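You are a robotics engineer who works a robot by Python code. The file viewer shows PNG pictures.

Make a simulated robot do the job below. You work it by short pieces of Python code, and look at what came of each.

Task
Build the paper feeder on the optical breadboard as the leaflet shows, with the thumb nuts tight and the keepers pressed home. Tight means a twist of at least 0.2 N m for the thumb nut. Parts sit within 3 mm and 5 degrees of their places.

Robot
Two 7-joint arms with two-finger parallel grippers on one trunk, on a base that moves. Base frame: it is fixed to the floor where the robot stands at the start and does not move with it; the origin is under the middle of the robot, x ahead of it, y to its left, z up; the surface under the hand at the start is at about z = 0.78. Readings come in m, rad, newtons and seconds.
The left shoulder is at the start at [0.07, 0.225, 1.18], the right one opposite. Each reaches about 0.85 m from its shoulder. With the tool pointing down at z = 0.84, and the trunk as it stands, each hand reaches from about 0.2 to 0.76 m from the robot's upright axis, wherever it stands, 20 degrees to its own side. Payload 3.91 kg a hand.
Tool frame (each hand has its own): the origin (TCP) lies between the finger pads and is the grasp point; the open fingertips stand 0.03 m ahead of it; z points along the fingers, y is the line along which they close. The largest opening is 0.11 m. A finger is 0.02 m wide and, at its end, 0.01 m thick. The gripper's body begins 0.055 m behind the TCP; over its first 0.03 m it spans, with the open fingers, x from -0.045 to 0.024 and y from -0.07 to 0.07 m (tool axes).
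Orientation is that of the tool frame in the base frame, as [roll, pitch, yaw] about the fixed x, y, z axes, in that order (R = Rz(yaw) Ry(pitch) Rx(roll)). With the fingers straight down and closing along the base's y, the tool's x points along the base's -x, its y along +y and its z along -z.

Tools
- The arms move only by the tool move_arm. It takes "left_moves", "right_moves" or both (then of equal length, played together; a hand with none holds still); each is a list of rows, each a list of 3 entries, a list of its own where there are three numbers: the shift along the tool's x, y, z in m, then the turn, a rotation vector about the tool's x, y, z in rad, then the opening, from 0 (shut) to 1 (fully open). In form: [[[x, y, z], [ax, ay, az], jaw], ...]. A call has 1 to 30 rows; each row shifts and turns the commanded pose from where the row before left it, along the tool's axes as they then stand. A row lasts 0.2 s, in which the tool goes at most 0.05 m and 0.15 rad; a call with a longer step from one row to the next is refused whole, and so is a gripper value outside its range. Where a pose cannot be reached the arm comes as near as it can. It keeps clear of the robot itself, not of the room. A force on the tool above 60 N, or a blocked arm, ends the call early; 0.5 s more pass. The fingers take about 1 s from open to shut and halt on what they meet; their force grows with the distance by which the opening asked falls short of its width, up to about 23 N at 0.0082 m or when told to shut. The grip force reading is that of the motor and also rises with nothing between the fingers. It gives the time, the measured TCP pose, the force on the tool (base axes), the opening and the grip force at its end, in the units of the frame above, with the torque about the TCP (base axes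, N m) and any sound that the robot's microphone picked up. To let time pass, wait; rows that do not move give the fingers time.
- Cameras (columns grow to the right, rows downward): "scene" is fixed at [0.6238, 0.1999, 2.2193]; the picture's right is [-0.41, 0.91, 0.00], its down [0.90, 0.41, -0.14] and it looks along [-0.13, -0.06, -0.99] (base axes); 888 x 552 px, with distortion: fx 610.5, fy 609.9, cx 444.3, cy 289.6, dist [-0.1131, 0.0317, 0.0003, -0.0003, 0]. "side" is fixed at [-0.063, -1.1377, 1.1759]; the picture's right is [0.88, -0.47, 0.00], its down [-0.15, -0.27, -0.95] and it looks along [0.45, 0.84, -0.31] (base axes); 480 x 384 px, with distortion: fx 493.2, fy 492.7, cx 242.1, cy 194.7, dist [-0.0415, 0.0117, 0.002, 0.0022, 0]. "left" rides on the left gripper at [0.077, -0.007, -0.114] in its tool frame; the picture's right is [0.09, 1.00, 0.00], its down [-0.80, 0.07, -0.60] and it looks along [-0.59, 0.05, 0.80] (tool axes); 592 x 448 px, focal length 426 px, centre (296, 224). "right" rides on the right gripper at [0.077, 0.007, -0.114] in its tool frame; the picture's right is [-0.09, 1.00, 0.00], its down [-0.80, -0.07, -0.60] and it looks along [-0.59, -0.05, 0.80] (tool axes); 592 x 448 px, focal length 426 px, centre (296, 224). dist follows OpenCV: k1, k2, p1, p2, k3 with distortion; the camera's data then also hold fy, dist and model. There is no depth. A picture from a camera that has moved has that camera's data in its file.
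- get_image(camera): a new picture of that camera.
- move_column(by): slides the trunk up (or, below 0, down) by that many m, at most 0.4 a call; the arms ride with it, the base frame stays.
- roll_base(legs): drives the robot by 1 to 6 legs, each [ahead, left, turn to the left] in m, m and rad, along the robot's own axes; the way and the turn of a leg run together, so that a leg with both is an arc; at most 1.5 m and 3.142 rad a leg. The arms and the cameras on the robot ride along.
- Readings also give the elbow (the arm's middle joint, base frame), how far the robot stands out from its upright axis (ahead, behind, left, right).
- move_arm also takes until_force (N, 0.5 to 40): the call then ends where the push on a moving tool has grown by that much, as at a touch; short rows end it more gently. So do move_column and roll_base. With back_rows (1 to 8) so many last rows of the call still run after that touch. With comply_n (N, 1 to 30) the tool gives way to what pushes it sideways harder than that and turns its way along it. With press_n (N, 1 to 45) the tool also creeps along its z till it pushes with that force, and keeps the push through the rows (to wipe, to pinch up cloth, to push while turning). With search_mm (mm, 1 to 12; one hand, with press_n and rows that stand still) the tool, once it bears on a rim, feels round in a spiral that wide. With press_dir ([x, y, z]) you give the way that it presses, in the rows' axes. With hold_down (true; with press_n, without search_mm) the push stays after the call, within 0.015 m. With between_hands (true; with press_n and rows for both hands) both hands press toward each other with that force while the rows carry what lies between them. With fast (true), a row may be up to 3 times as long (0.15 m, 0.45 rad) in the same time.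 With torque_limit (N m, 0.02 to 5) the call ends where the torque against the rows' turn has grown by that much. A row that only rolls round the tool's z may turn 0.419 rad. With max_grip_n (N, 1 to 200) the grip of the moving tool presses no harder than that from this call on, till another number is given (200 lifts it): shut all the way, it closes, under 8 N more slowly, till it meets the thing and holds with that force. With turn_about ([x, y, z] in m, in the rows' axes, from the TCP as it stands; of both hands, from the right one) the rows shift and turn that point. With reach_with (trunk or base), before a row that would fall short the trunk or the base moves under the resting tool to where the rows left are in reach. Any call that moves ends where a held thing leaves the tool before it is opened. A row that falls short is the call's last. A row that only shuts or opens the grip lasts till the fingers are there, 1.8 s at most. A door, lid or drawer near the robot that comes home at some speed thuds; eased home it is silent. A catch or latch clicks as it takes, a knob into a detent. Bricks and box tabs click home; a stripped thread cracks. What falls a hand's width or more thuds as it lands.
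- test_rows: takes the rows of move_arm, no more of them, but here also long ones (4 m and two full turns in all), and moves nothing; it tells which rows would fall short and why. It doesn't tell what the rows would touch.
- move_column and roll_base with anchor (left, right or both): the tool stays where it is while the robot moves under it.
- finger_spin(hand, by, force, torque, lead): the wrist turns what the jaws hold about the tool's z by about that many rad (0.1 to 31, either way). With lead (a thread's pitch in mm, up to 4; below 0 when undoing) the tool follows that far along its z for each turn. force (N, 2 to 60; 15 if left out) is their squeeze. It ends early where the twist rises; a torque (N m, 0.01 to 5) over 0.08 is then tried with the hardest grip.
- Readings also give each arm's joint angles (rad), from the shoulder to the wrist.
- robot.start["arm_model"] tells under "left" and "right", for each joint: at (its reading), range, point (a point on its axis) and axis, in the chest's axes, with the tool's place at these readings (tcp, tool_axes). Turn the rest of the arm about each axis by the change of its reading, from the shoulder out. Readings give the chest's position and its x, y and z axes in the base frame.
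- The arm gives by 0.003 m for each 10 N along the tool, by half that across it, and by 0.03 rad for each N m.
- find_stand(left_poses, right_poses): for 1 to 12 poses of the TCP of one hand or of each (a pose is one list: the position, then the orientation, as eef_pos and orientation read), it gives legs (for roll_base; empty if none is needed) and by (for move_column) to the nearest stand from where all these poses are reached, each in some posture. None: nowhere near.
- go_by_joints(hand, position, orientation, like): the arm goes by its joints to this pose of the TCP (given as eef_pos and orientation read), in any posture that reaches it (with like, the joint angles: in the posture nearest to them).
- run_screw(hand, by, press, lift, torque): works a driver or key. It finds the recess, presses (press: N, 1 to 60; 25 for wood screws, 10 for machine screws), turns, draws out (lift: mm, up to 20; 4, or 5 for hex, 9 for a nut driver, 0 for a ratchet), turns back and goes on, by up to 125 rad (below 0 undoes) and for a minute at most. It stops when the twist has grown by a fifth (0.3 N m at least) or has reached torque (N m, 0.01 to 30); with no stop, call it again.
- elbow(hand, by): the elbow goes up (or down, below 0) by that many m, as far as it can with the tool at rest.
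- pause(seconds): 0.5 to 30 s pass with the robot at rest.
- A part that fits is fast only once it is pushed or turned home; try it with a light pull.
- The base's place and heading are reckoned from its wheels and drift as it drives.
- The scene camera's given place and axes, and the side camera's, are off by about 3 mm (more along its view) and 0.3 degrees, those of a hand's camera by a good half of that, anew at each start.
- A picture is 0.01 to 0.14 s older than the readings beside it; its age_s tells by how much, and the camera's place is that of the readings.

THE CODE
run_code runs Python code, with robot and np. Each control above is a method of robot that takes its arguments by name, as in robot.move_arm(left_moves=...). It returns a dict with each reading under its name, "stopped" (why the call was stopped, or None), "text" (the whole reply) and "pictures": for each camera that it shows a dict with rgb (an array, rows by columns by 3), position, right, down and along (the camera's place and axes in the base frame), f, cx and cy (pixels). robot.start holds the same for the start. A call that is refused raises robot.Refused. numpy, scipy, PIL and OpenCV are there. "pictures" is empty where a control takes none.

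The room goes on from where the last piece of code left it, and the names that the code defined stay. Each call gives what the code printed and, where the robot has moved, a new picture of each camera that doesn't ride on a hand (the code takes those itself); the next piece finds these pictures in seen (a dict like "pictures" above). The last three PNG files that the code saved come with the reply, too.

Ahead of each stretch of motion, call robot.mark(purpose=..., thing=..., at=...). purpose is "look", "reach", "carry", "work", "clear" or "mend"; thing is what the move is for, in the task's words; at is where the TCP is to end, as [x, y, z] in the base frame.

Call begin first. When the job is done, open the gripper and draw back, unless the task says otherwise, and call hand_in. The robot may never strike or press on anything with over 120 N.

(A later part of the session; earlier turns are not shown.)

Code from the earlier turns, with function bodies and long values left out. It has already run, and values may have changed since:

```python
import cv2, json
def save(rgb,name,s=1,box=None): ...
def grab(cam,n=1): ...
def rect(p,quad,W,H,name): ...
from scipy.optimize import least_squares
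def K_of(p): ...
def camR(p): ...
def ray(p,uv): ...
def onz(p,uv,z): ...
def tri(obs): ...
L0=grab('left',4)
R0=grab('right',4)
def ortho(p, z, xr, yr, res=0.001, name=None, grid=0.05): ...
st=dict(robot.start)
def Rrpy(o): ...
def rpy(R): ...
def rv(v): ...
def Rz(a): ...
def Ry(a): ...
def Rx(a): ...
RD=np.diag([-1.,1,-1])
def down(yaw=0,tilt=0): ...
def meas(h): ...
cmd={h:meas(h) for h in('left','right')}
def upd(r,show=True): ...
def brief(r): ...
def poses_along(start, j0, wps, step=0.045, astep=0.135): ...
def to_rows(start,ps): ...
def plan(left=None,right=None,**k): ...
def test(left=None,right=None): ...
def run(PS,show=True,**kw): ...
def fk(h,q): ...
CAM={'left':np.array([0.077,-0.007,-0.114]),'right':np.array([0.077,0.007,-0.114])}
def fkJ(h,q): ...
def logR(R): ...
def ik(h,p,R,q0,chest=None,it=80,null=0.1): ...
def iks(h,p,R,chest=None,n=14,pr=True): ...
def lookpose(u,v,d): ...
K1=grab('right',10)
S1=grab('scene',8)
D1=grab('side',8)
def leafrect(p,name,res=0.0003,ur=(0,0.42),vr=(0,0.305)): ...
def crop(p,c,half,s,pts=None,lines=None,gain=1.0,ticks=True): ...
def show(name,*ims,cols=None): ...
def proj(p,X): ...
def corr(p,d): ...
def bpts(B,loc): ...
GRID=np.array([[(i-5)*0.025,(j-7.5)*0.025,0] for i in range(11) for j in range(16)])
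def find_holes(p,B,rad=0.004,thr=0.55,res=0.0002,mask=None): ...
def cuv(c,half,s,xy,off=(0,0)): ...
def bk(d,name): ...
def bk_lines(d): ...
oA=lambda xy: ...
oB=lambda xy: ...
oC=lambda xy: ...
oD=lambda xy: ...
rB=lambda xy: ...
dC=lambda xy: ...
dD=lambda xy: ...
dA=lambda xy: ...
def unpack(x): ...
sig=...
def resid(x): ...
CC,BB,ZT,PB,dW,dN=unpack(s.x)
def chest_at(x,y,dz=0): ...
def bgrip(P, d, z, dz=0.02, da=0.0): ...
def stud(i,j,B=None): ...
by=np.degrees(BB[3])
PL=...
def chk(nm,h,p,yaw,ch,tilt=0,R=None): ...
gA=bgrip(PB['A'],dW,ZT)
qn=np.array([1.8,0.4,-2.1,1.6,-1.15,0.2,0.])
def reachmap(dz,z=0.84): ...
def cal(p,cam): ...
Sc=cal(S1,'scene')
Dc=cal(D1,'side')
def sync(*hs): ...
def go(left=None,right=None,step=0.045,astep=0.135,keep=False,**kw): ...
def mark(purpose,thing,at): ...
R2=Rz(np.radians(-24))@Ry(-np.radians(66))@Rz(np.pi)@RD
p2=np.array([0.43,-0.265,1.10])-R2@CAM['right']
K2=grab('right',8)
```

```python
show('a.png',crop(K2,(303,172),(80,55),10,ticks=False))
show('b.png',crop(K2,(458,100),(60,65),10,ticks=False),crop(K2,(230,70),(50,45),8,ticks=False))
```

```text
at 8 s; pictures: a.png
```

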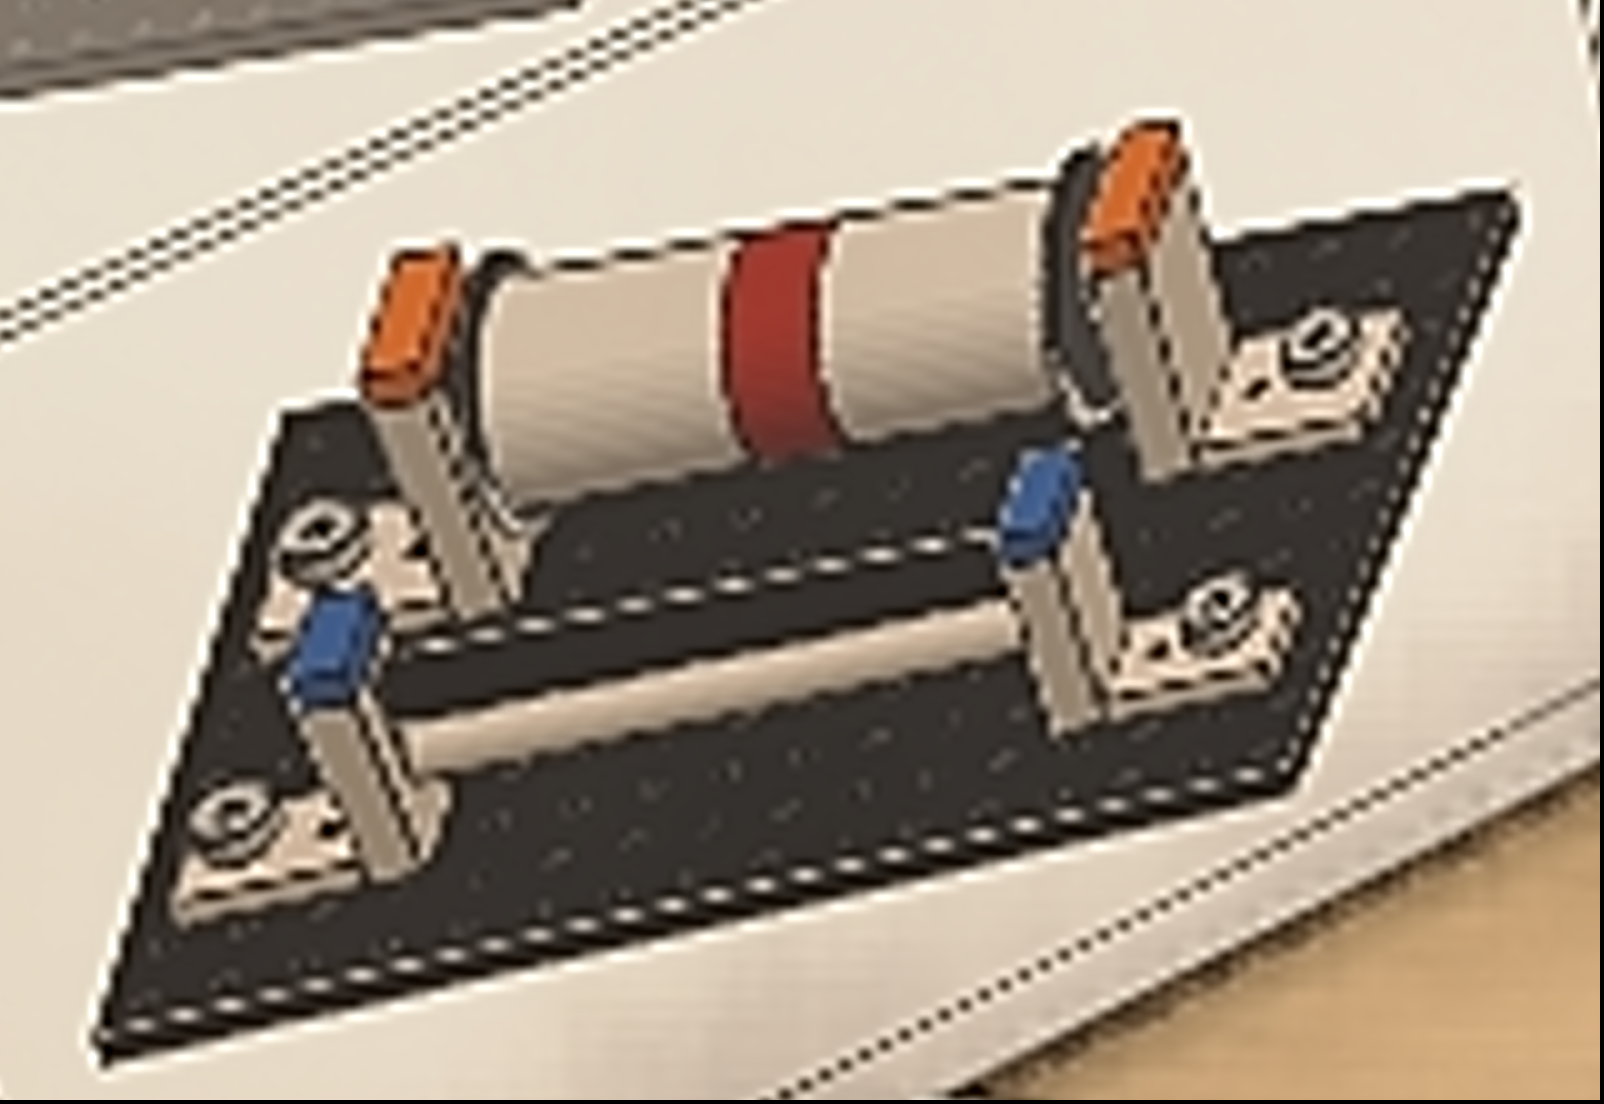

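```python
show('b.png',crop(K2,(458,100),(60,65),9,ticks=False),crop(K2,(230,70),(50,45),8,ticks=False))
```

```text
at 8 s; pictures: b.png
```

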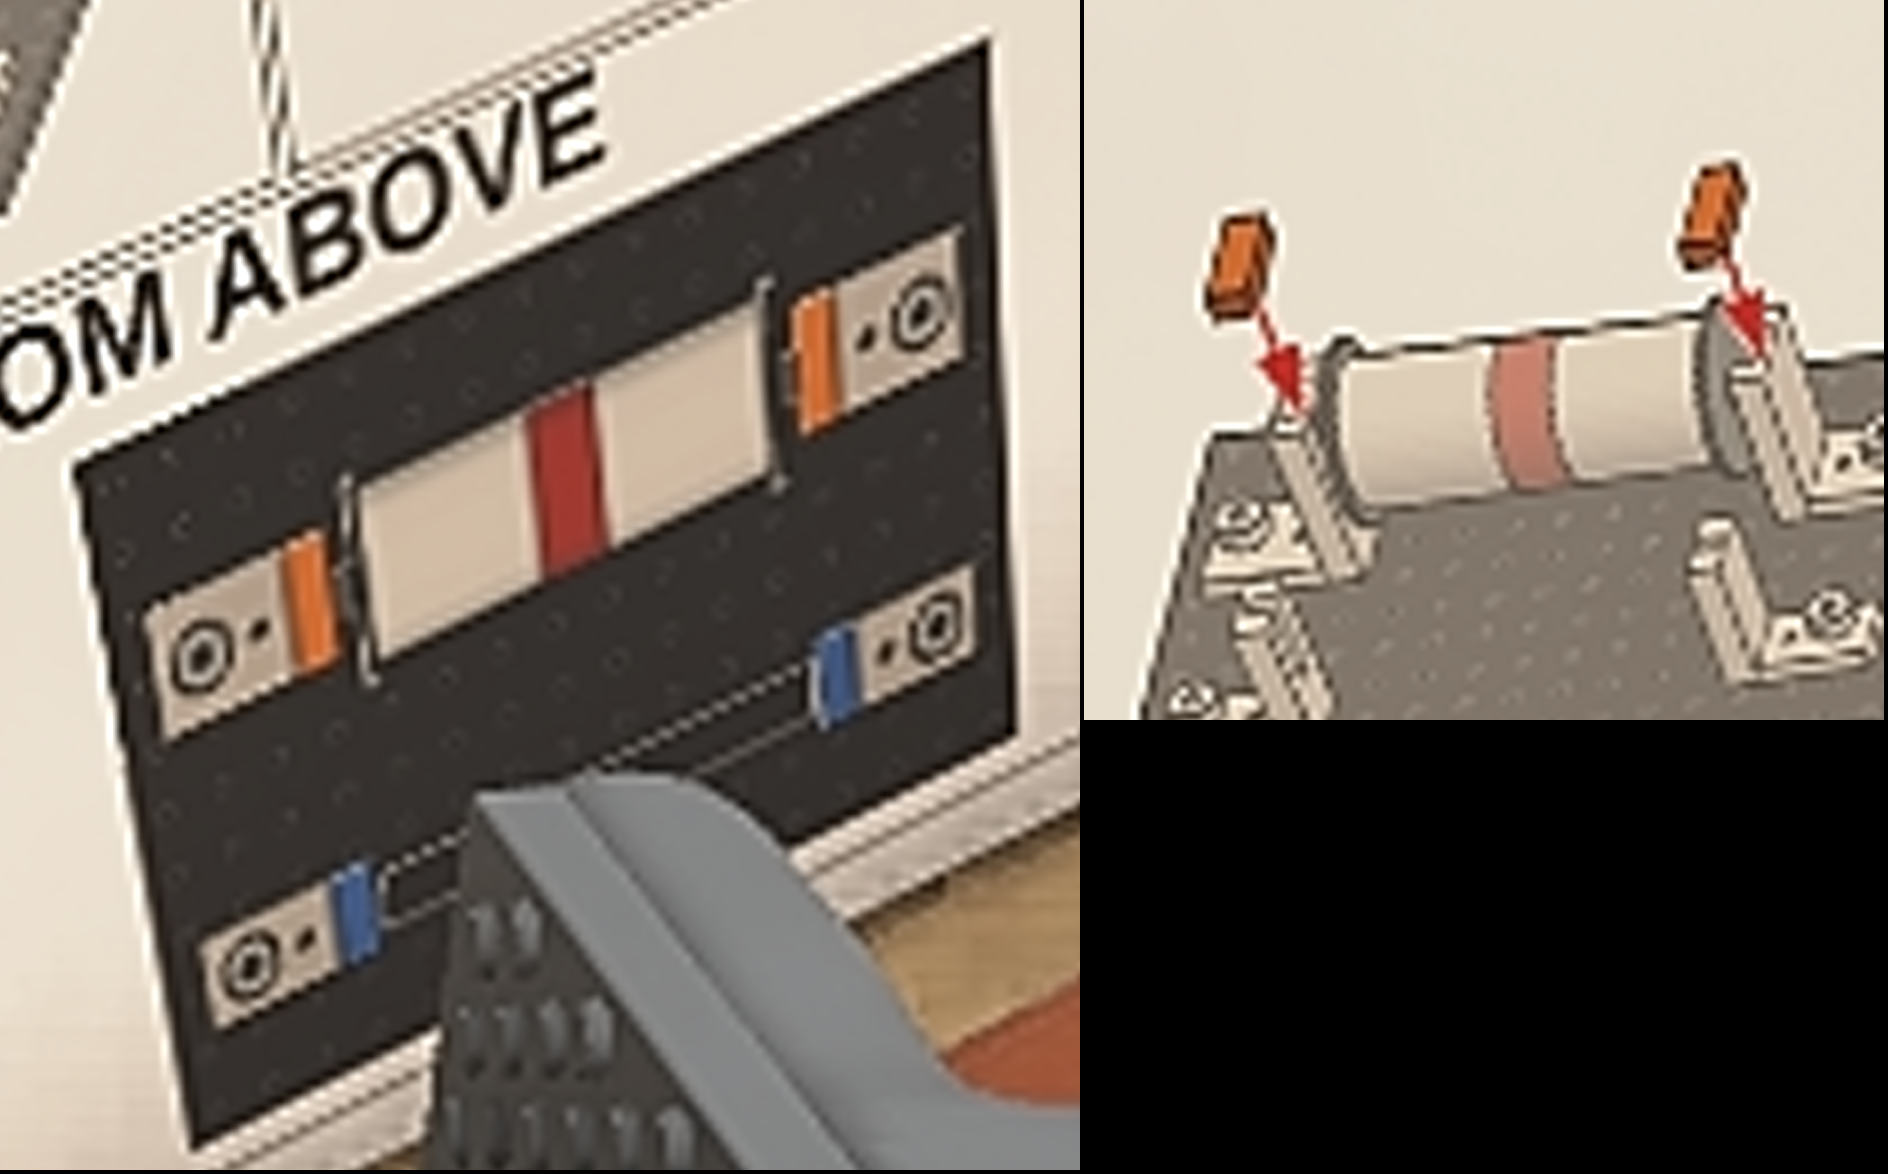

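```python
def jpath(h,p,R,like,n=7,chest=None):
    q0=np.array(st[h+'_joint angles']);q1,e,m,_=ik(h,p,R,like,chest);print(np.round(q1,2),round(e,4),'margin %.2f'%m)
    c=np.array(st['chest position']) if chest is None else np.array(chest)
    for s in np.linspace(0,1,n):
        pp,RR,J,pts=fkJ(h,q0+(q1-q0)*s); print(' ',np.round(pp+c,3),'z',np.round(RR[:,2],2),'x',np.round(RR[:,0],2),'wrist',np.round(pts[5]+c,2),'el',np.round(pts[3]+c,2))
    return q1
gB=bgrip(PB['B'],dW,ZT)
pr=np.array([gB[0]-0.015,gB[1]-0.53,0.95])
qr=jpath('right',pr,down(145),[1.69,0.66,-2.09,1.15,-1.2,0.27,-0.44])
```

```text
[ 2.02  0.64 -2.29  1.27 -1.26  0.47 -0.39] 0.0 margin 0.20
  [ 0.496 -0.29   0.985] z [ 0.83 -0.37 -0.41] x [ 0.37 -0.17  0.91] wrist [ 0.34 -0.22  1.06] el [ 0.16 -0.51  1.13]
  [ 0.563 -0.234  0.973] z [ 0.94 -0.13 -0.32] x [ 0.31 -0.06  0.95] wrist [ 0.38 -0.21  1.03] el [ 0.2  -0.5   1.13]
  [ 0.603 -0.189  0.937] z [ 0.91  0.12 -0.39] x [0.4  0.01 0.92] wrist [ 0.43 -0.21  1.01] el [ 0.23 -0.48  1.14]
  [ 0.621 -0.18   0.892] z [ 0.76  0.25 -0.6 ] x [0.6  0.07 0.8 ] wrist [ 0.48 -0.23  1.01] el [ 0.26 -0.46  1.17]
  [ 0.621 -0.214  0.867] z [ 0.53  0.21 -0.82] x [0.83 0.04 0.55] wrist [ 0.52 -0.25  1.02] el [ 0.28 -0.44  1.2 ]
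  [ 0.606 -0.272  0.884] z [ 0.26  0.09 -0.96] x [ 0.95 -0.18  0.24] wrist [ 0.56 -0.29  1.07] el [ 0.3  -0.42  1.23]
  [ 0.578 -0.323  0.95 ] z [ 0.  0. -1.] x [ 0.82 -0.57  0.  ] wrist [ 0.58 -0.32  1.14] el [ 0.3  -0.39  1.27]
at 8 s; pictures: none, as the robot has not moved
```

```python
def selfmotion(h,q,steps=14,ds=0.12,sgn=1):
    c=np.array(st['chest position']);p,R,J,pts=fkJ(h,q);prev=None
    for i in range(steps):
        pp,RR,J,pts=fkJ(h,q);n=np.linalg.svd(J)[2][-1]
        if prev is None:
            if (fkJ(h,q+0.01*n)[3][3][2]-pts[3][2])*sgn<0:n=-n
        elif n@prev<0:n=-n
        prev=n;print(np.round(q,2),'el',np.round(pts[3]+c,3))
        q=ik(h,p+c,R,q+ds*n,it=10,null=0)[0]
selfmotion('right',np.array(st['right_joint angles']),12,0.2)
c1=chest_at(0.015,0.53,0.06);c1[2]=st['chest position'][2]+0.06
jpath('right',gB+[0,0,0.13],down(145),[1.69,0.66,-2.09,1.15,-1.2,0.27,-0.44],chest=c1)
print(st['chest position'],st['trunk travel left (down, up)'])
```

```text
[ 1.07  1.28 -1.66  2.34  0.74 -1.42 -2.05] el [ 0.162 -0.509  1.125]
[ 1.13  1.25 -1.74  2.34  0.87 -1.42 -2.15] el [ 0.171 -0.506  1.126]
[ 1.18  1.22 -1.82  2.33  1.01 -1.43 -2.25] el [ 0.18  -0.503  1.127]
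[ 1.22  1.19 -1.89  2.31  1.16 -1.43 -2.36] el [ 0.19  -0.499  1.128]
[ 1.27  1.15 -1.96  2.3   1.3  -1.44 -2.46] el [ 0.201 -0.494  1.129]
[ 1.33  1.11 -2.04  2.29  1.44 -1.46 -2.56] el [ 0.214 -0.488  1.133]
[ 1.34  1.1  -2.06  2.28  1.47 -1.46 -2.58] el [ 0.216 -0.487  1.134]
[ 1.34  1.1  -2.06  2.28  1.47 -1.46 -2.58] el [ 0.216 -0.487  1.134]
[ 1.34  1.1  -2.06  2.28  1.47 -1.46 -2.58] el [ 0.216 -0.487  1.134]
[ 1.34  1.1  -2.06  2.28  1.47 -1.46 -2.58] el [ 0.216 -0.487  1.134]
[ 1.34  1.1  -2.06  2.28  1.47 -1.46 -2.58] el [ 0.216 -0.487  1.134]
[ 1.34  1.1  -2.06  2.28  1.47 -1.46 -2.58] el [ 0.216 -0.487  1.134]
[ 1.91  0.65 -2.22  1.23 -1.24  0.4  -0.4 ] 0.0 margin 0.22
  [0.508 0.24  1.045] z [ 0.83 -0.37 -0.41] x [ 0.37 -0.17  0.91] wrist [0.35 0.31 1.12] el [0.17 0.02 1.19]
  [0.574 0.29  1.028] z [ 0.93 -0.15 -0.32] x [ 0.32 -0.07  0.95] wrist [0.4  0.32 1.09] el [0.21 0.03 1.19]
  [0.616 0.331 0.988] z [ 0.91  0.08 -0.4 ] x [ 0.4  -0.    0.91] wrist [0.44 0.31 1.06] el [0.24 0.05 1.2 ]
  [0.634 0.339 0.94 ] z [ 0.77  0.21 -0.6 ] x [0.61 0.04 0.79] wrist [0.49 0.3  1.05] el [0.27 0.07 1.22]
  [0.634 0.309 0.909] z [ 0.54  0.19 -0.82] x [0.83 0.01 0.56] wrist [0.53 0.27 1.06] el [0.29 0.09 1.24]
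  [0.619 0.255 0.918] z [ 0.27  0.08 -0.96] x [ 0.95 -0.2   0.25] wrist [0.57 0.24 1.1 ] el [0.31 0.11 1.27]
  [0.593 0.207 0.973] z [ 0.  0. -1.] x [ 0.82 -0.57  0.  ] wrist [0.59 0.21 1.16] el [0.32 0.13 1.31]
[0.003, -0.0001, 1.1782] [-0.675, 0.265]
at 8 s; pictures: none, as the robot has not moved
```

```python
mark('reach','wide-slot stands',gB+[0,0,0.15])
upd(robot.move_column(by=0.06))
r=upd(robot.roll_base(legs=[[0.016,0.533,0.0]]));print(st['robot x, y, heading'],st['chest position'])
```

```text
t=9.3 stopped=None
  left [0.3022 0.413  1.1903] err mm [-0.3 -0.4 60. ] deg [-0.    0.11  0.  ] F [0.4, -0.1, 0.3] M [0.01, 0.01, -0.03] w 0.1102 gf 0.2 q [ 0.42  2.35 -0.12  2.14 -1.46  0.8   1.96]
  right [ 0.4977 -0.287   1.0419] err mm [-1.7  1.2 58.6] deg [ 0.13  0.32 -0.1 ] F [-0.4, 1.4, -1.3] M [0.01, -0.09, -0.02] w 0.1099 gf 0.1 q [ 1.07  1.28 -1.66  2.34  0.73 -1.41 -2.04]
t=12.7 stopped=None
  left [0.3194 0.9363 1.1908] err mm [ 16.9 522.9  60.5] deg [0.24 0.17 0.24] F [-0.3, -0.6, 1.0] M [-0.03, 0.0, 0.0] w 0.1102 gf 0.0 q [ 0.42  2.35 -0.12  2.14 -1.46  0.8   1.97]
  right [0.5188 0.2388 1.0439] err mm [ 19.4 527.   60.6] deg [ 0.22  0.28 -0.05] F [0.3, 0.1, 0.4] M [0.03, 0.0, -0.02] w 0.1099 gf 0.1 q [ 1.09  1.28 -1.67  2.34  0.72 -1.41 -2.03]
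[0.017, 0.5232, 0.003] [0.0204, 0.5242, 1.2399]
at 13 s; pictures: scene, side
```

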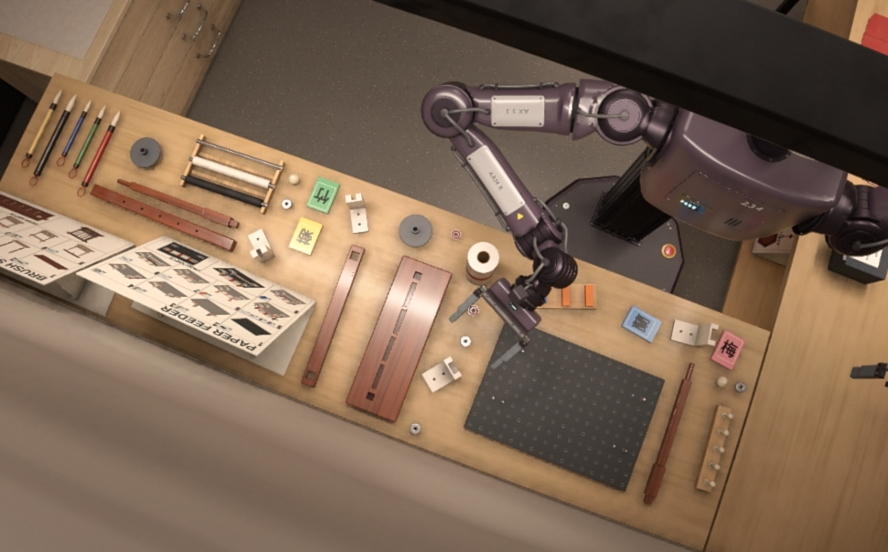

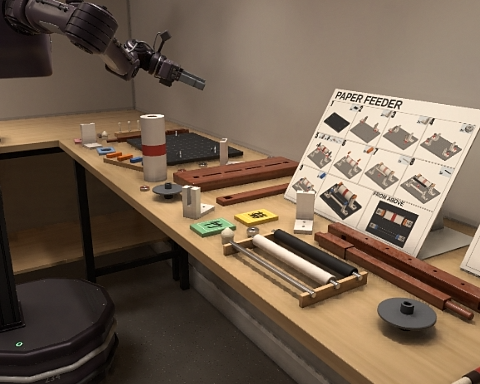

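```python
def shot(cam,n=4): return cal(grab(cam,n),cam)
K3=shot('right');save(K3['rgb'],'k.png',2,(0,0,592,280))
qr=jpath('right',gB+[0,0,0.14],down(145),[1.69,0.66,-2.09,1.15,-1.2,0.27,-0.44])
ql=jpath('left',gA+[0,0,0.09],down(99),[1.42,0.96,-2.01,2.31,-1.19,-0.44,-1.69],n=9)
```

```text
[ 1.94  0.65 -2.23  1.27 -1.25  0.4  -0.37] 0.0 margin 0.22
  [0.514 0.234 1.046] z [ 0.83 -0.37 -0.41] x [ 0.37 -0.17  0.91] wrist [0.36 0.3  1.12] el [0.18 0.02 1.19]
  [0.579 0.286 1.031] z [ 0.94 -0.14 -0.32] x [ 0.32 -0.07  0.95] wrist [0.4  0.31 1.09] el [0.21 0.03 1.19]
  [0.619 0.328 0.993] z [ 0.91  0.1  -0.4 ] x [ 0.41 -0.01  0.91] wrist [0.45 0.31 1.07] el [0.24 0.04 1.2 ]
  [0.636 0.338 0.947] z [ 0.77  0.22 -0.6 ] x [0.61 0.03 0.79] wrist [0.49 0.3  1.06] el [0.27 0.06 1.22]
  [0.635 0.309 0.918] z [ 0.54  0.2  -0.82] x [0.83 0.   0.55] wrist [0.53 0.27 1.07] el [0.3  0.08 1.25]
  [0.62  0.255 0.928] z [ 0.27  0.09 -0.96] x [ 0.95 -0.2   0.25] wrist [0.57 0.24 1.11] el [0.31 0.1  1.28]
  [0.593 0.207 0.983] z [ 0.  0. -1.] x [ 0.82 -0.57  0.  ] wrist [0.59 0.21 1.17] el [0.32 0.13 1.32]
[ 1.88  0.99 -2.12  2.51 -1.26 -0.14 -1.5 ] 0.0112 margin 0.00
  [0.316 0.934 1.193] z [ 0.  0. -1.] x [-1. -0. -0.] wrist [0.32 0.93 1.38] el [0.02 0.96 1.44]
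  [0.31  0.94  1.137] z [ 0.03 -0.12 -0.99] x [-0.91  0.41 -0.07] wrist [0.3  0.96 1.33] el [0.01 1.   1.39]
  [0.313 0.916 1.082] z [ 0.03 -0.22 -0.97] x [-0.61  0.77 -0.19] wrist [0.31 0.96 1.27] el [0.02 1.02 1.34]
  [0.321 0.872 1.035] z [ 0.01 -0.3  -0.95] x [-0.11  0.95 -0.3 ] wrist [0.32 0.93 1.22] el [0.04 1.04 1.29]
  [0.326 0.817 1.001] z [-0.02 -0.33 -0.94] x [ 0.45  0.84 -0.31] wrist [0.33 0.88 1.18] el [0.08 1.05 1.25]
  [0.324 0.764 0.978] z [-0.05 -0.32 -0.95] x [ 0.88  0.43 -0.2 ] wrist [0.33 0.82 1.16] el [0.13 1.04 1.24]
  [0.314 0.725 0.96 ] z [-0.07 -0.26 -0.96] x [ 0.99 -0.16 -0.03] wrist [0.33 0.77 1.14] el [0.18 1.03 1.24]
  [0.301 0.709 0.945] z [-0.05 -0.15 -0.99] x [ 0.71 -0.7   0.07] wrist [0.31 0.74 1.13] el [0.22 1.01 1.25]
  [0.292 0.719 0.932] z [ 0.01  0.   -1.  ] x [ 0.18 -0.98 -0.  ] wrist [0.29 0.72 1.12] el [0.26 0.99 1.29]
at 13 s; pictures: k.png
```

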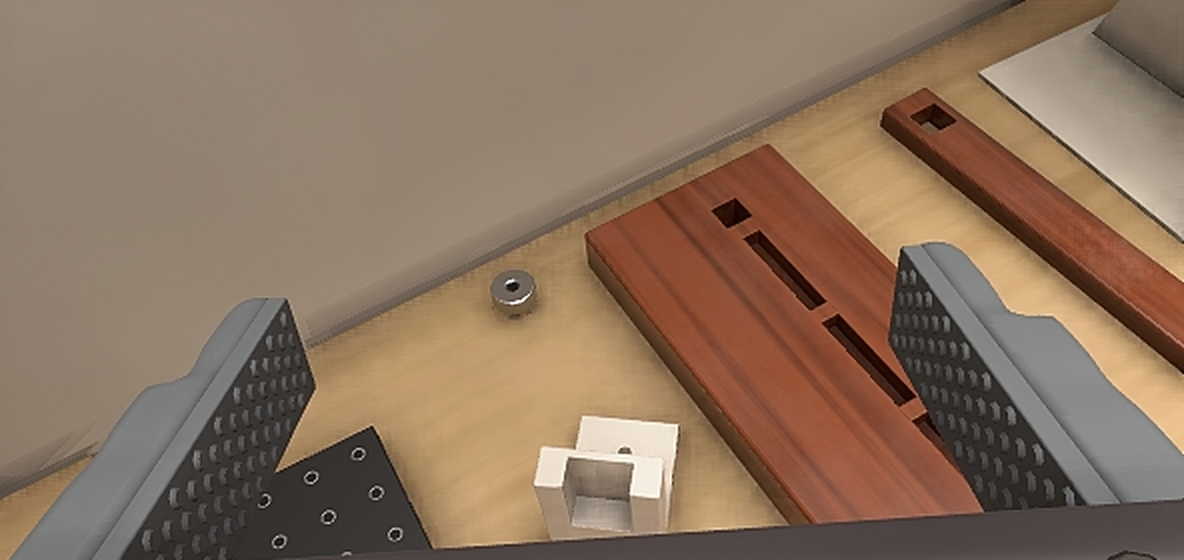

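```python
def fdir(P): return np.array([np.cos(P[2]),np.sin(P[2]),0])
def joints(h,p,R,like):
    r=robot.go_by_joints(hand=h,position=[float(x) for x in p],orientation=[float(x) for x in rpy(R)],like=[float(x) for x in like]);cmd[h]=(np.array(p,float),R);return upd(r)
pa=gA+0.02*fdir(PB['A'])+[0.012,0,0.072]
ql,e,m,_=ik('left',pa,down(99),[1.42,0.96,-2.01,2.31,-1.19,-0.44,-1.69]);print(ql,e,m)
mark('reach','first wide-slot stand',pa)
joints('left',pa,down(99),ql)
pb=gB+0.025*fdir(PB['B'])+[0,0,0.135]
mark('reach','second wide-slot stand',pb)
joints('right',pb,down(145),qr)
KA=shot('left');KB=shot('right')
def bklines(P,d,z): return [bpts(np.r_[P[:2],z,P[2]],l) for l in bk_lines(d)]
show('a.png',crop(KA,(296,140),(296,140),2.5,lines=bklines(PB['A'],dW,ZT)),crop(KB,(296,140),(296,140),2.5,lines=bklines(PB['B'],dW,ZT)),cols=1)
```

```text
[ 1.812   0.8658 -2.1203  2.4464 -1.2117 -0.1692 -1.4785] 2.9987042295892245e-16 0.06690503398822178
t=17.6 stopped=None
  left [0.2985 0.6967 0.9153] err mm [-0.2 -0.4  0.1] deg [0.29 0.01 0.04] F [0.5, -0.7, -0.9] M [-0.02, 0.02, -0.02] w 0.1102 gf 0.0 q [ 1.82  0.84 -2.12  2.45 -1.21 -0.18 -1.45]
  right [0.5191 0.2395 1.0436] err mm [ 19.7 527.7  60.3] deg [0.22 0.28 0.07] F [-0.5, 0.1, 0.7] M [0.0, -0.01, 0.02] w 0.1099 gf 0.1 q [ 1.11  1.28 -1.7   2.34  0.71 -1.41 -2.01]
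t=21.5 stopped=None
  left [0.2991 0.6971 0.9153] err mm [ 0.4 -0.   0.1] deg [ 0.29  0.01 -0.07] F [-0.9, 1.1, 0.2] M [0.0, 0.0, -0.04] w 0.1102 gf 0.1 q [ 1.83  0.83 -2.13  2.46 -1.2  -0.17 -1.44]
  right [0.6143 0.1928 0.9787] err mm [ 0.6 -0.1  0.5] deg [-0.03  0.02 -0.01] F [0.2, -0.8, -0.2] M [0.01, 0.03, 0.02] w 0.1099 gf 0.1 q [ 1.89  0.65 -2.19  1.16 -1.28  0.39 -0.47]
at 21 s; pictures: scene, side, a.png
```

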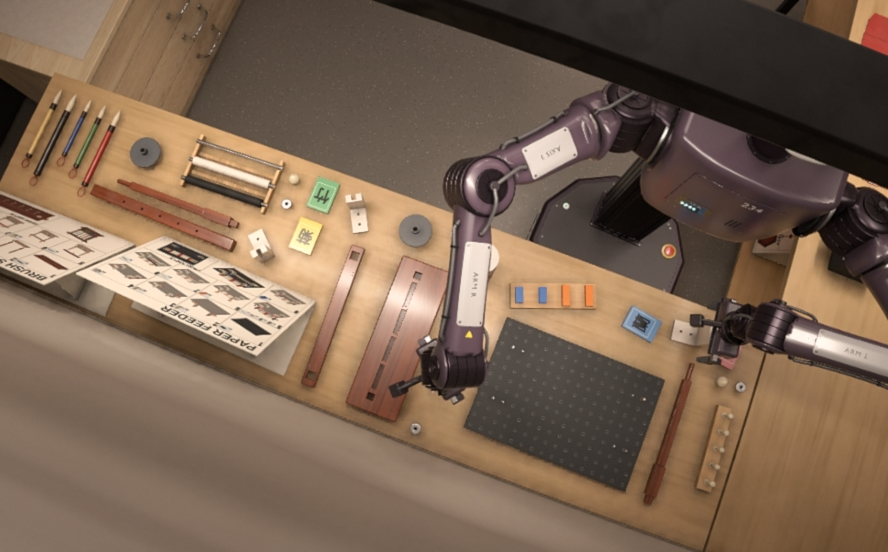

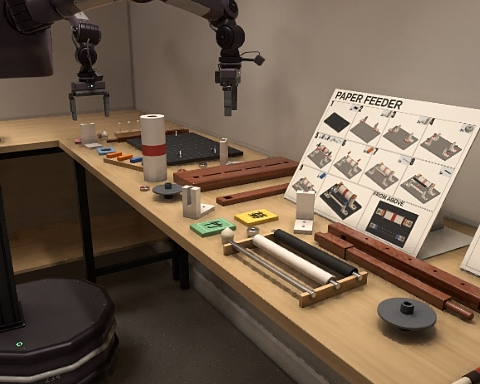

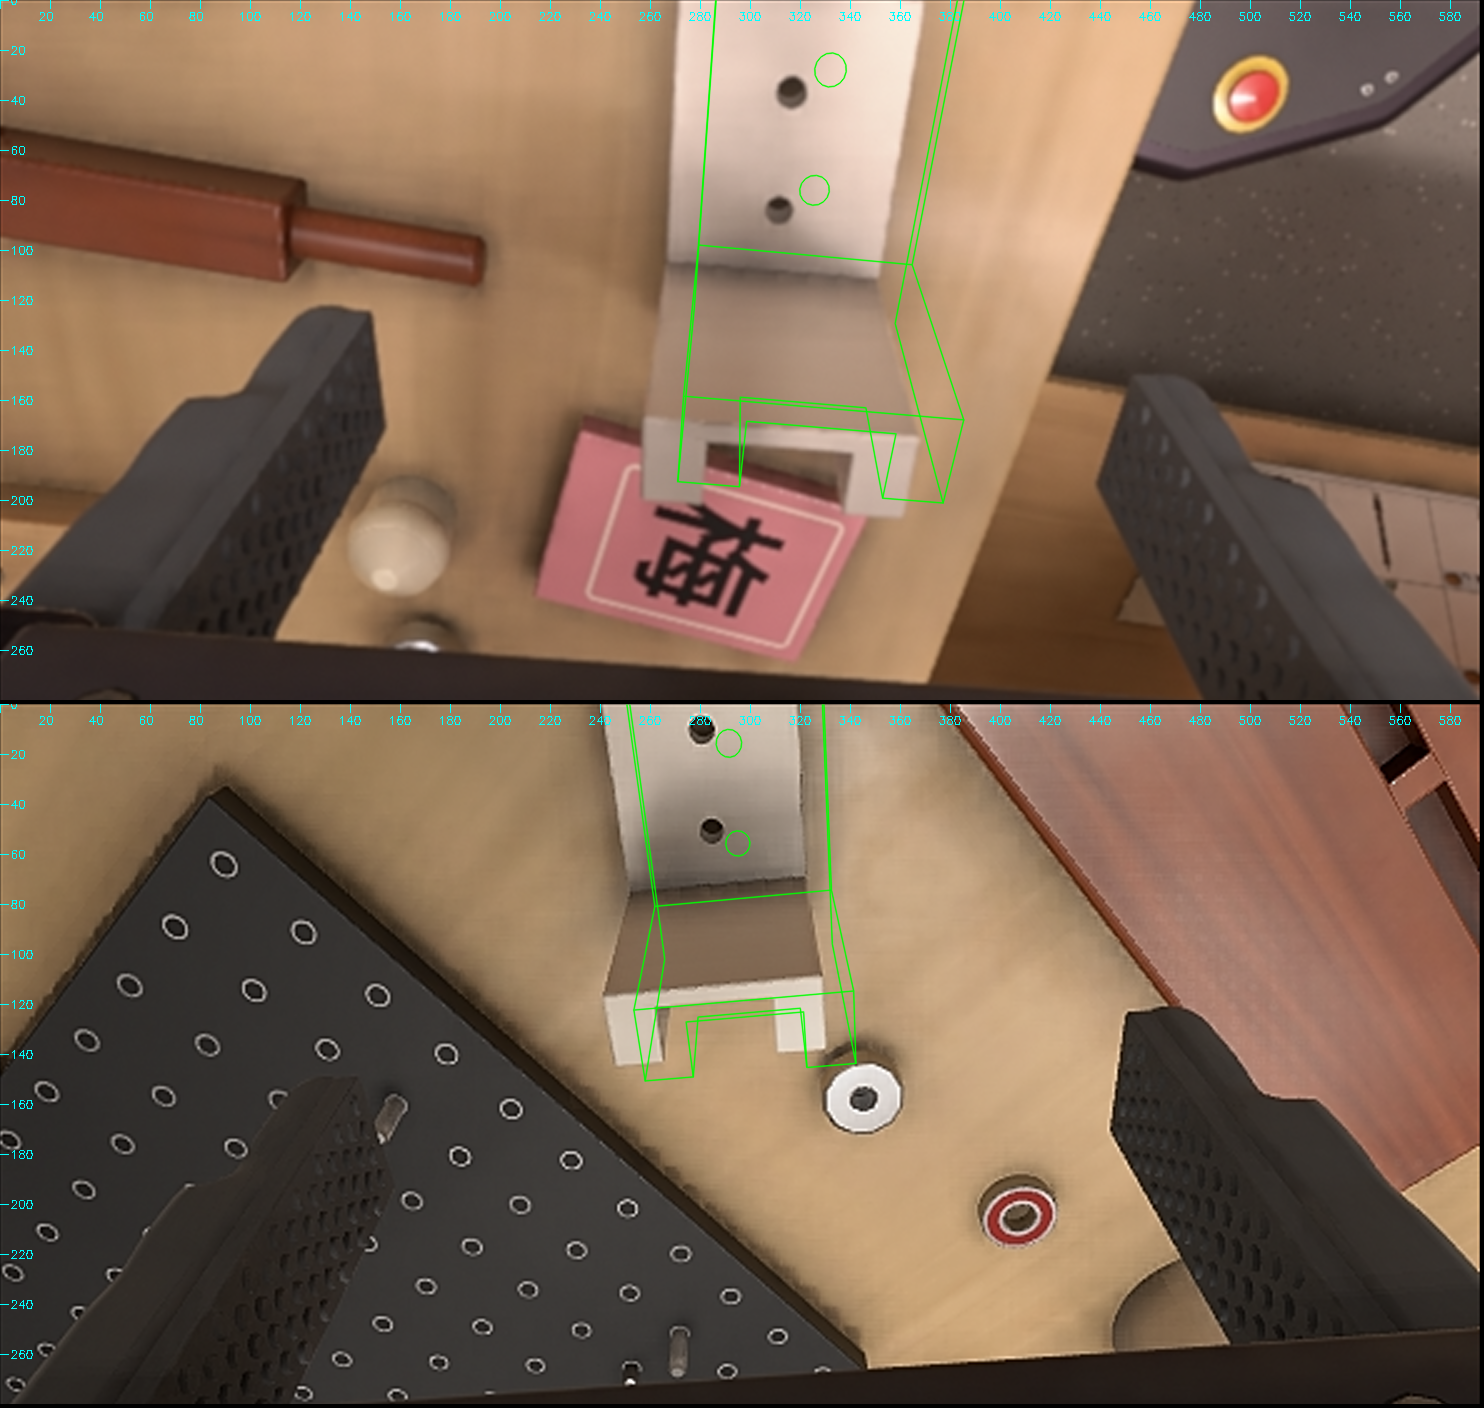

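```python
show('a.png',crop(KB,(150,172),(30,35),12),crop(KB,(450,147),(30,35),12),crop(KA,(148,147),(30,35),12,gain=1.3),crop(KA,(448,172),(30,35),12,gain=1.3),cols=2)
R0r=grab('right',6);L0r=grab('left',6)
print(K1['position'])
show('b.png',crop(K2,(150,172),(30,35),12),crop(K2,(450,147),(30,35),12))
```

```text
[ 0.4662 -0.2405  1.0478]
at 21 s; pictures: a.png, b.png
```

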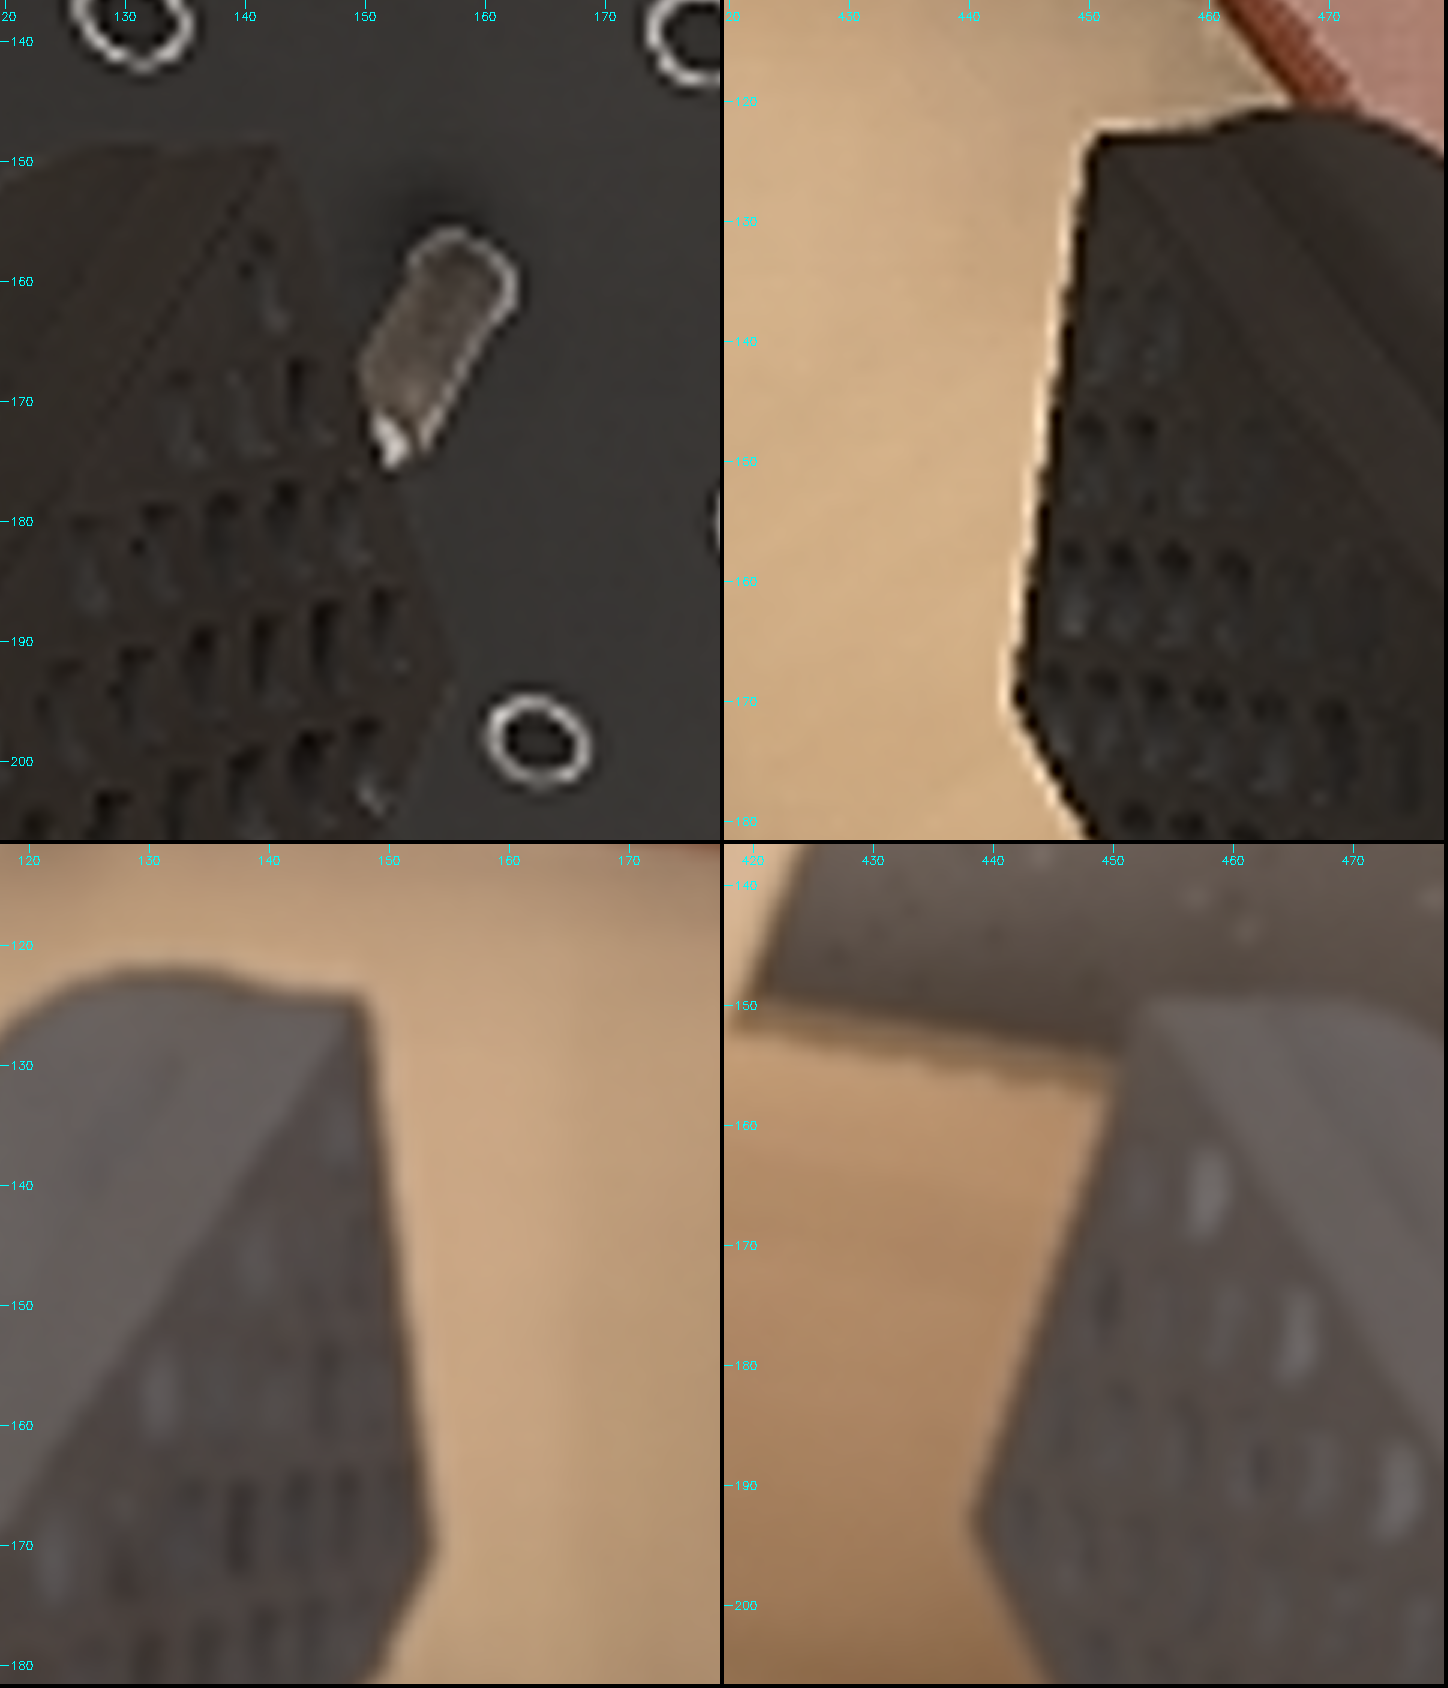

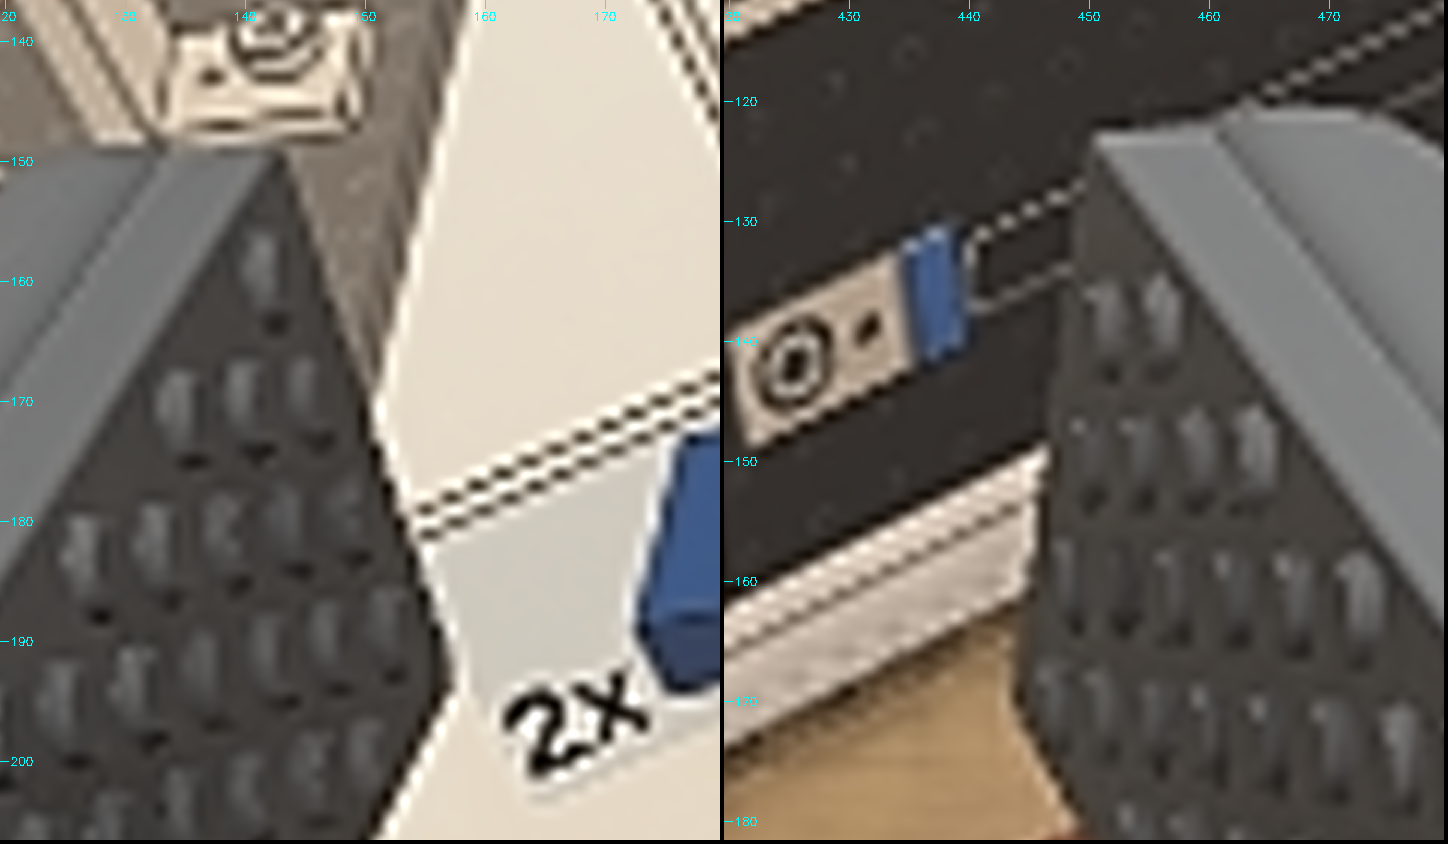

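```python
def intool(p,pose):
    q=dict(p);t,R=pose;q['position']=R.T@(np.array(p['position'])-t);q['R']=camR(p)@R;q['right'],q['down'],q['along']=q['R'];return q
NOM={'left':intool(L0r,meas('left')),'right':intool(R0r,meas('right'))}
TIP={'right':[(143.0,148.8),(157.5,193.5),(450.3,122.5),(443.3,169.8)],'left':[(148.0,124.0),(154.0,170.5),(452.3,149.2),(437.8,192.8)]}
for h in NOM:
    print(h,NOM[h]['position'],NOM[h]['R'].ravel())
    print(np.array([onz(NOM[h],uv,0.03) for uv in TIP[h]])*1e3)
```

```text
left [ 0.0761 -0.0072 -0.1141] [ 0.0909  0.9959  0.0005 -0.8007  0.0734 -0.5946 -0.5921  0.0536  0.804 ]
[[  9.5371 -54.4711  30.    ]
 [ -9.5118 -54.352   30.    ]
 [  9.7702  57.2723  30.    ]
 [ -9.4553  57.414   30.    ]]
right [ 0.0778  0.0077 -0.1136] [-0.0883  0.9961  0.0002 -0.8018 -0.0709 -0.5934 -0.591  -0.0526  0.8049]
[[ 11.84   -55.0965  30.    ]
 [ -7.7841 -55.2286  30.    ]
 [ 12.2517  57.103   30.    ]
 [ -6.9456  56.8431  30.    ]]
at 21 s; pictures: none, as the robot has not moved
```

```python
def raw(cam,n=4):
    p=grab(cam,n);p['R']=camR(p);p['cam']=cam;p['tool']=meas(cam) if cam in NOM else None;return p
def cal(p,cam=None): return corr(p,CC[cam or p['cam']])
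def shot(cam,n=4):
    p=raw(cam,n);q=cal(p);q['raw']=p;return q
def handmask(h,w):
    N=corr(NOM[h],CC[h]);polys=[]
    for s in(-1,1):
        pts=np.array([[x,s*(w/2+y),z] for x in(-0.011,0.011) for y,z in((0,0.031),(0.012,0.031),(0.02,0.005),(0,-0.055),(0.024,-0.055))])
        polys.append(cv2.convexHull(proj(N,pts).astype(np.float32)))
    def f(c):
        lim=(285-(c[0]/592)*37) if h=='right' else (248+(c[0]/592)*40)
        return c[1]<lim-6 and all(cv2.pointPolygonTest(P,(float(c[0]),float(c[1])),True)<-7 for P in polys)
    return f
def fit_board(p,B,holes,free=(0,1,3)):
    G=GRID[[k for k,_ in holes]];U=np.array([u for _,u in holes])
    def f(x):
        b=B.copy();b[list(free)]=x;return (proj(p,bpts(b,G))-U).ravel()
    s=least_squares(f,B[list(free)],loss='soft_l1',f_scale=0.4,x_scale=0.001);b=B.copy();b[list(free)]=s.x
    return b,np.linalg.norm(s.fun.reshape(-1,2),axis=1)
def board_holes(p,B,w=None,mask=None,rad=0.008):
    h=p['cam'];hm=handmask(h,st[h+'_grip_width'] if w is None else w);m=hm if mask is None else (lambda c:hm(c) and mask(c))
    H=find_holes(p,B,rad=rad,thr=0.6,mask=m);b,e=fit_board(p,B,H)
    H=find_holes(p,b,rad=0.002,thr=0.65,mask=m);b,e=fit_board(p,b,H,(0,1,2,3))
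    H=[x for x,ee in zip(H,e) if ee<max(1.0,3*np.median(e))];b2,e=fit_board(p,b,H,(0,1,2,3))
    b3,e3=fit_board(p,B,H)
    print('holes',len(H),'free z',b2,'rms %.2f'%np.sqrt((e**2).mean()),'| fixed z',b3,'rms %.2f'%np.sqrt((e3**2).mean()))
    return H,b2
SH=[]   # (hand, raw pic, stop, holes)
for h,p,k in(('left',L0,'L0'),('right',R0,'R0')):
    p['cam']=h;H,_=board_holes(cal(p),BB,0.11);SH.append((h,p,0,H))
KB=shot('right');KA=shot('left')
H,B1=board_holes(KB,BB+[0.006,0,0,0]);SH.append(('right',KB['raw'],1,H))
BO={0:BB.copy(),1:B1.copy()}
def calib(pr=True):
    global ZB
    stops=sorted(BO);ns=len(stops)
    def un(x): return {'left':x[:6],'right':x[6:12]},x[12],x[13:16],x[16:16+3*ns].reshape(ns,3),x[16+3*ns:].reshape(-1,6)
    def f(x):
        C,z,tp,Bs,E=un(x);r=[C[h]/sig[h] for h in C]+[(tp-[0.0097,0.0008,0.03])/[0.0005,0.0007,0.0007],(E/([0.0003]*3+[0.001]*3)).ravel()]
        for h in C:
            X=[[a*tp[0],b*(0.055+tp[1]),tp[2]] for b in(-1,1) for a in(1,-1)];r.append(((proj(corr(NOM[h],C[h]),X)-TIP[h])/0.4).ravel())
        for (h,p,k,H),e in zip(SH,E):
            b=Bs[stops.index(k)];r.append(((proj(corr(p,C[h]+e),bpts(np.r_[b[:2],z,b[2]],GRID[[i for i,_ in H]]))-np.array([u for _,u in H]))/0.25).ravel())
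        return np.concatenate(r)
    x=np.r_[CC['left'],CC['right'],BO[0][2],0.0097,0.0008,0.03,np.array([BO[k][[0,1,3]] for k in stops]).ravel(),np.zeros(6*len(SH))]
    s=least_squares(f,x,x_scale=0.001);C,z,tp,Bs,E=un(s.x);CC.update(C);ZB=z
    for k,b in zip(stops,Bs):BO[k]=np.r_[b[:2],z,b[2]]
    if pr:
        print('cams',C,'tip',tp,'rms',np.sqrt(np.mean(s.fun**2)));print('boards',BO);print('shot errs',np.round(E[-6:]*1e3,2))
calib()
```

```text
holes 105 free z [0.5597 0.4796 0.7982 0.0414] rms 0.08 | fixed z [0.5597 0.4797 0.7982 0.0415] rms 0.08
holes 23 free z [0.5596 0.4796 0.7983 0.0421] rms 0.06 | fixed z [0.5596 0.4797 0.7982 0.0421] rms 0.06
holes 33 free z [0.5665 0.4832 0.798  0.042 ] rms 0.08 | fixed z [0.5665 0.4831 0.7982 0.042 ] rms 0.10
cams {'left': array([-0.0011, -0.0001, -0.0008,  0.0004,  0.002 ,  0.0004]), 'right': array([-0.0009,  0.0025,  0.0012, -0.004 , -0.0006, -0.003 ])} tip [0.0097 0.0012 0.0302] rms 0.3787764787218395
boards {0: array([0.5596, 0.4802, 0.7982, 0.0401]), 1: array([0.566 , 0.4852, 0.7982, 0.0413])}
shot errs [[-0.34  0.34  0.23  0.67  0.66  0.92]
 [ 0.27 -0.44 -0.18 -2.31 -0.94  0.21]
 [ 0.    0.06 -0.08  1.    0.26  0.2 ]]
at 21 s; pictures: none, as the robot has not moved
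```

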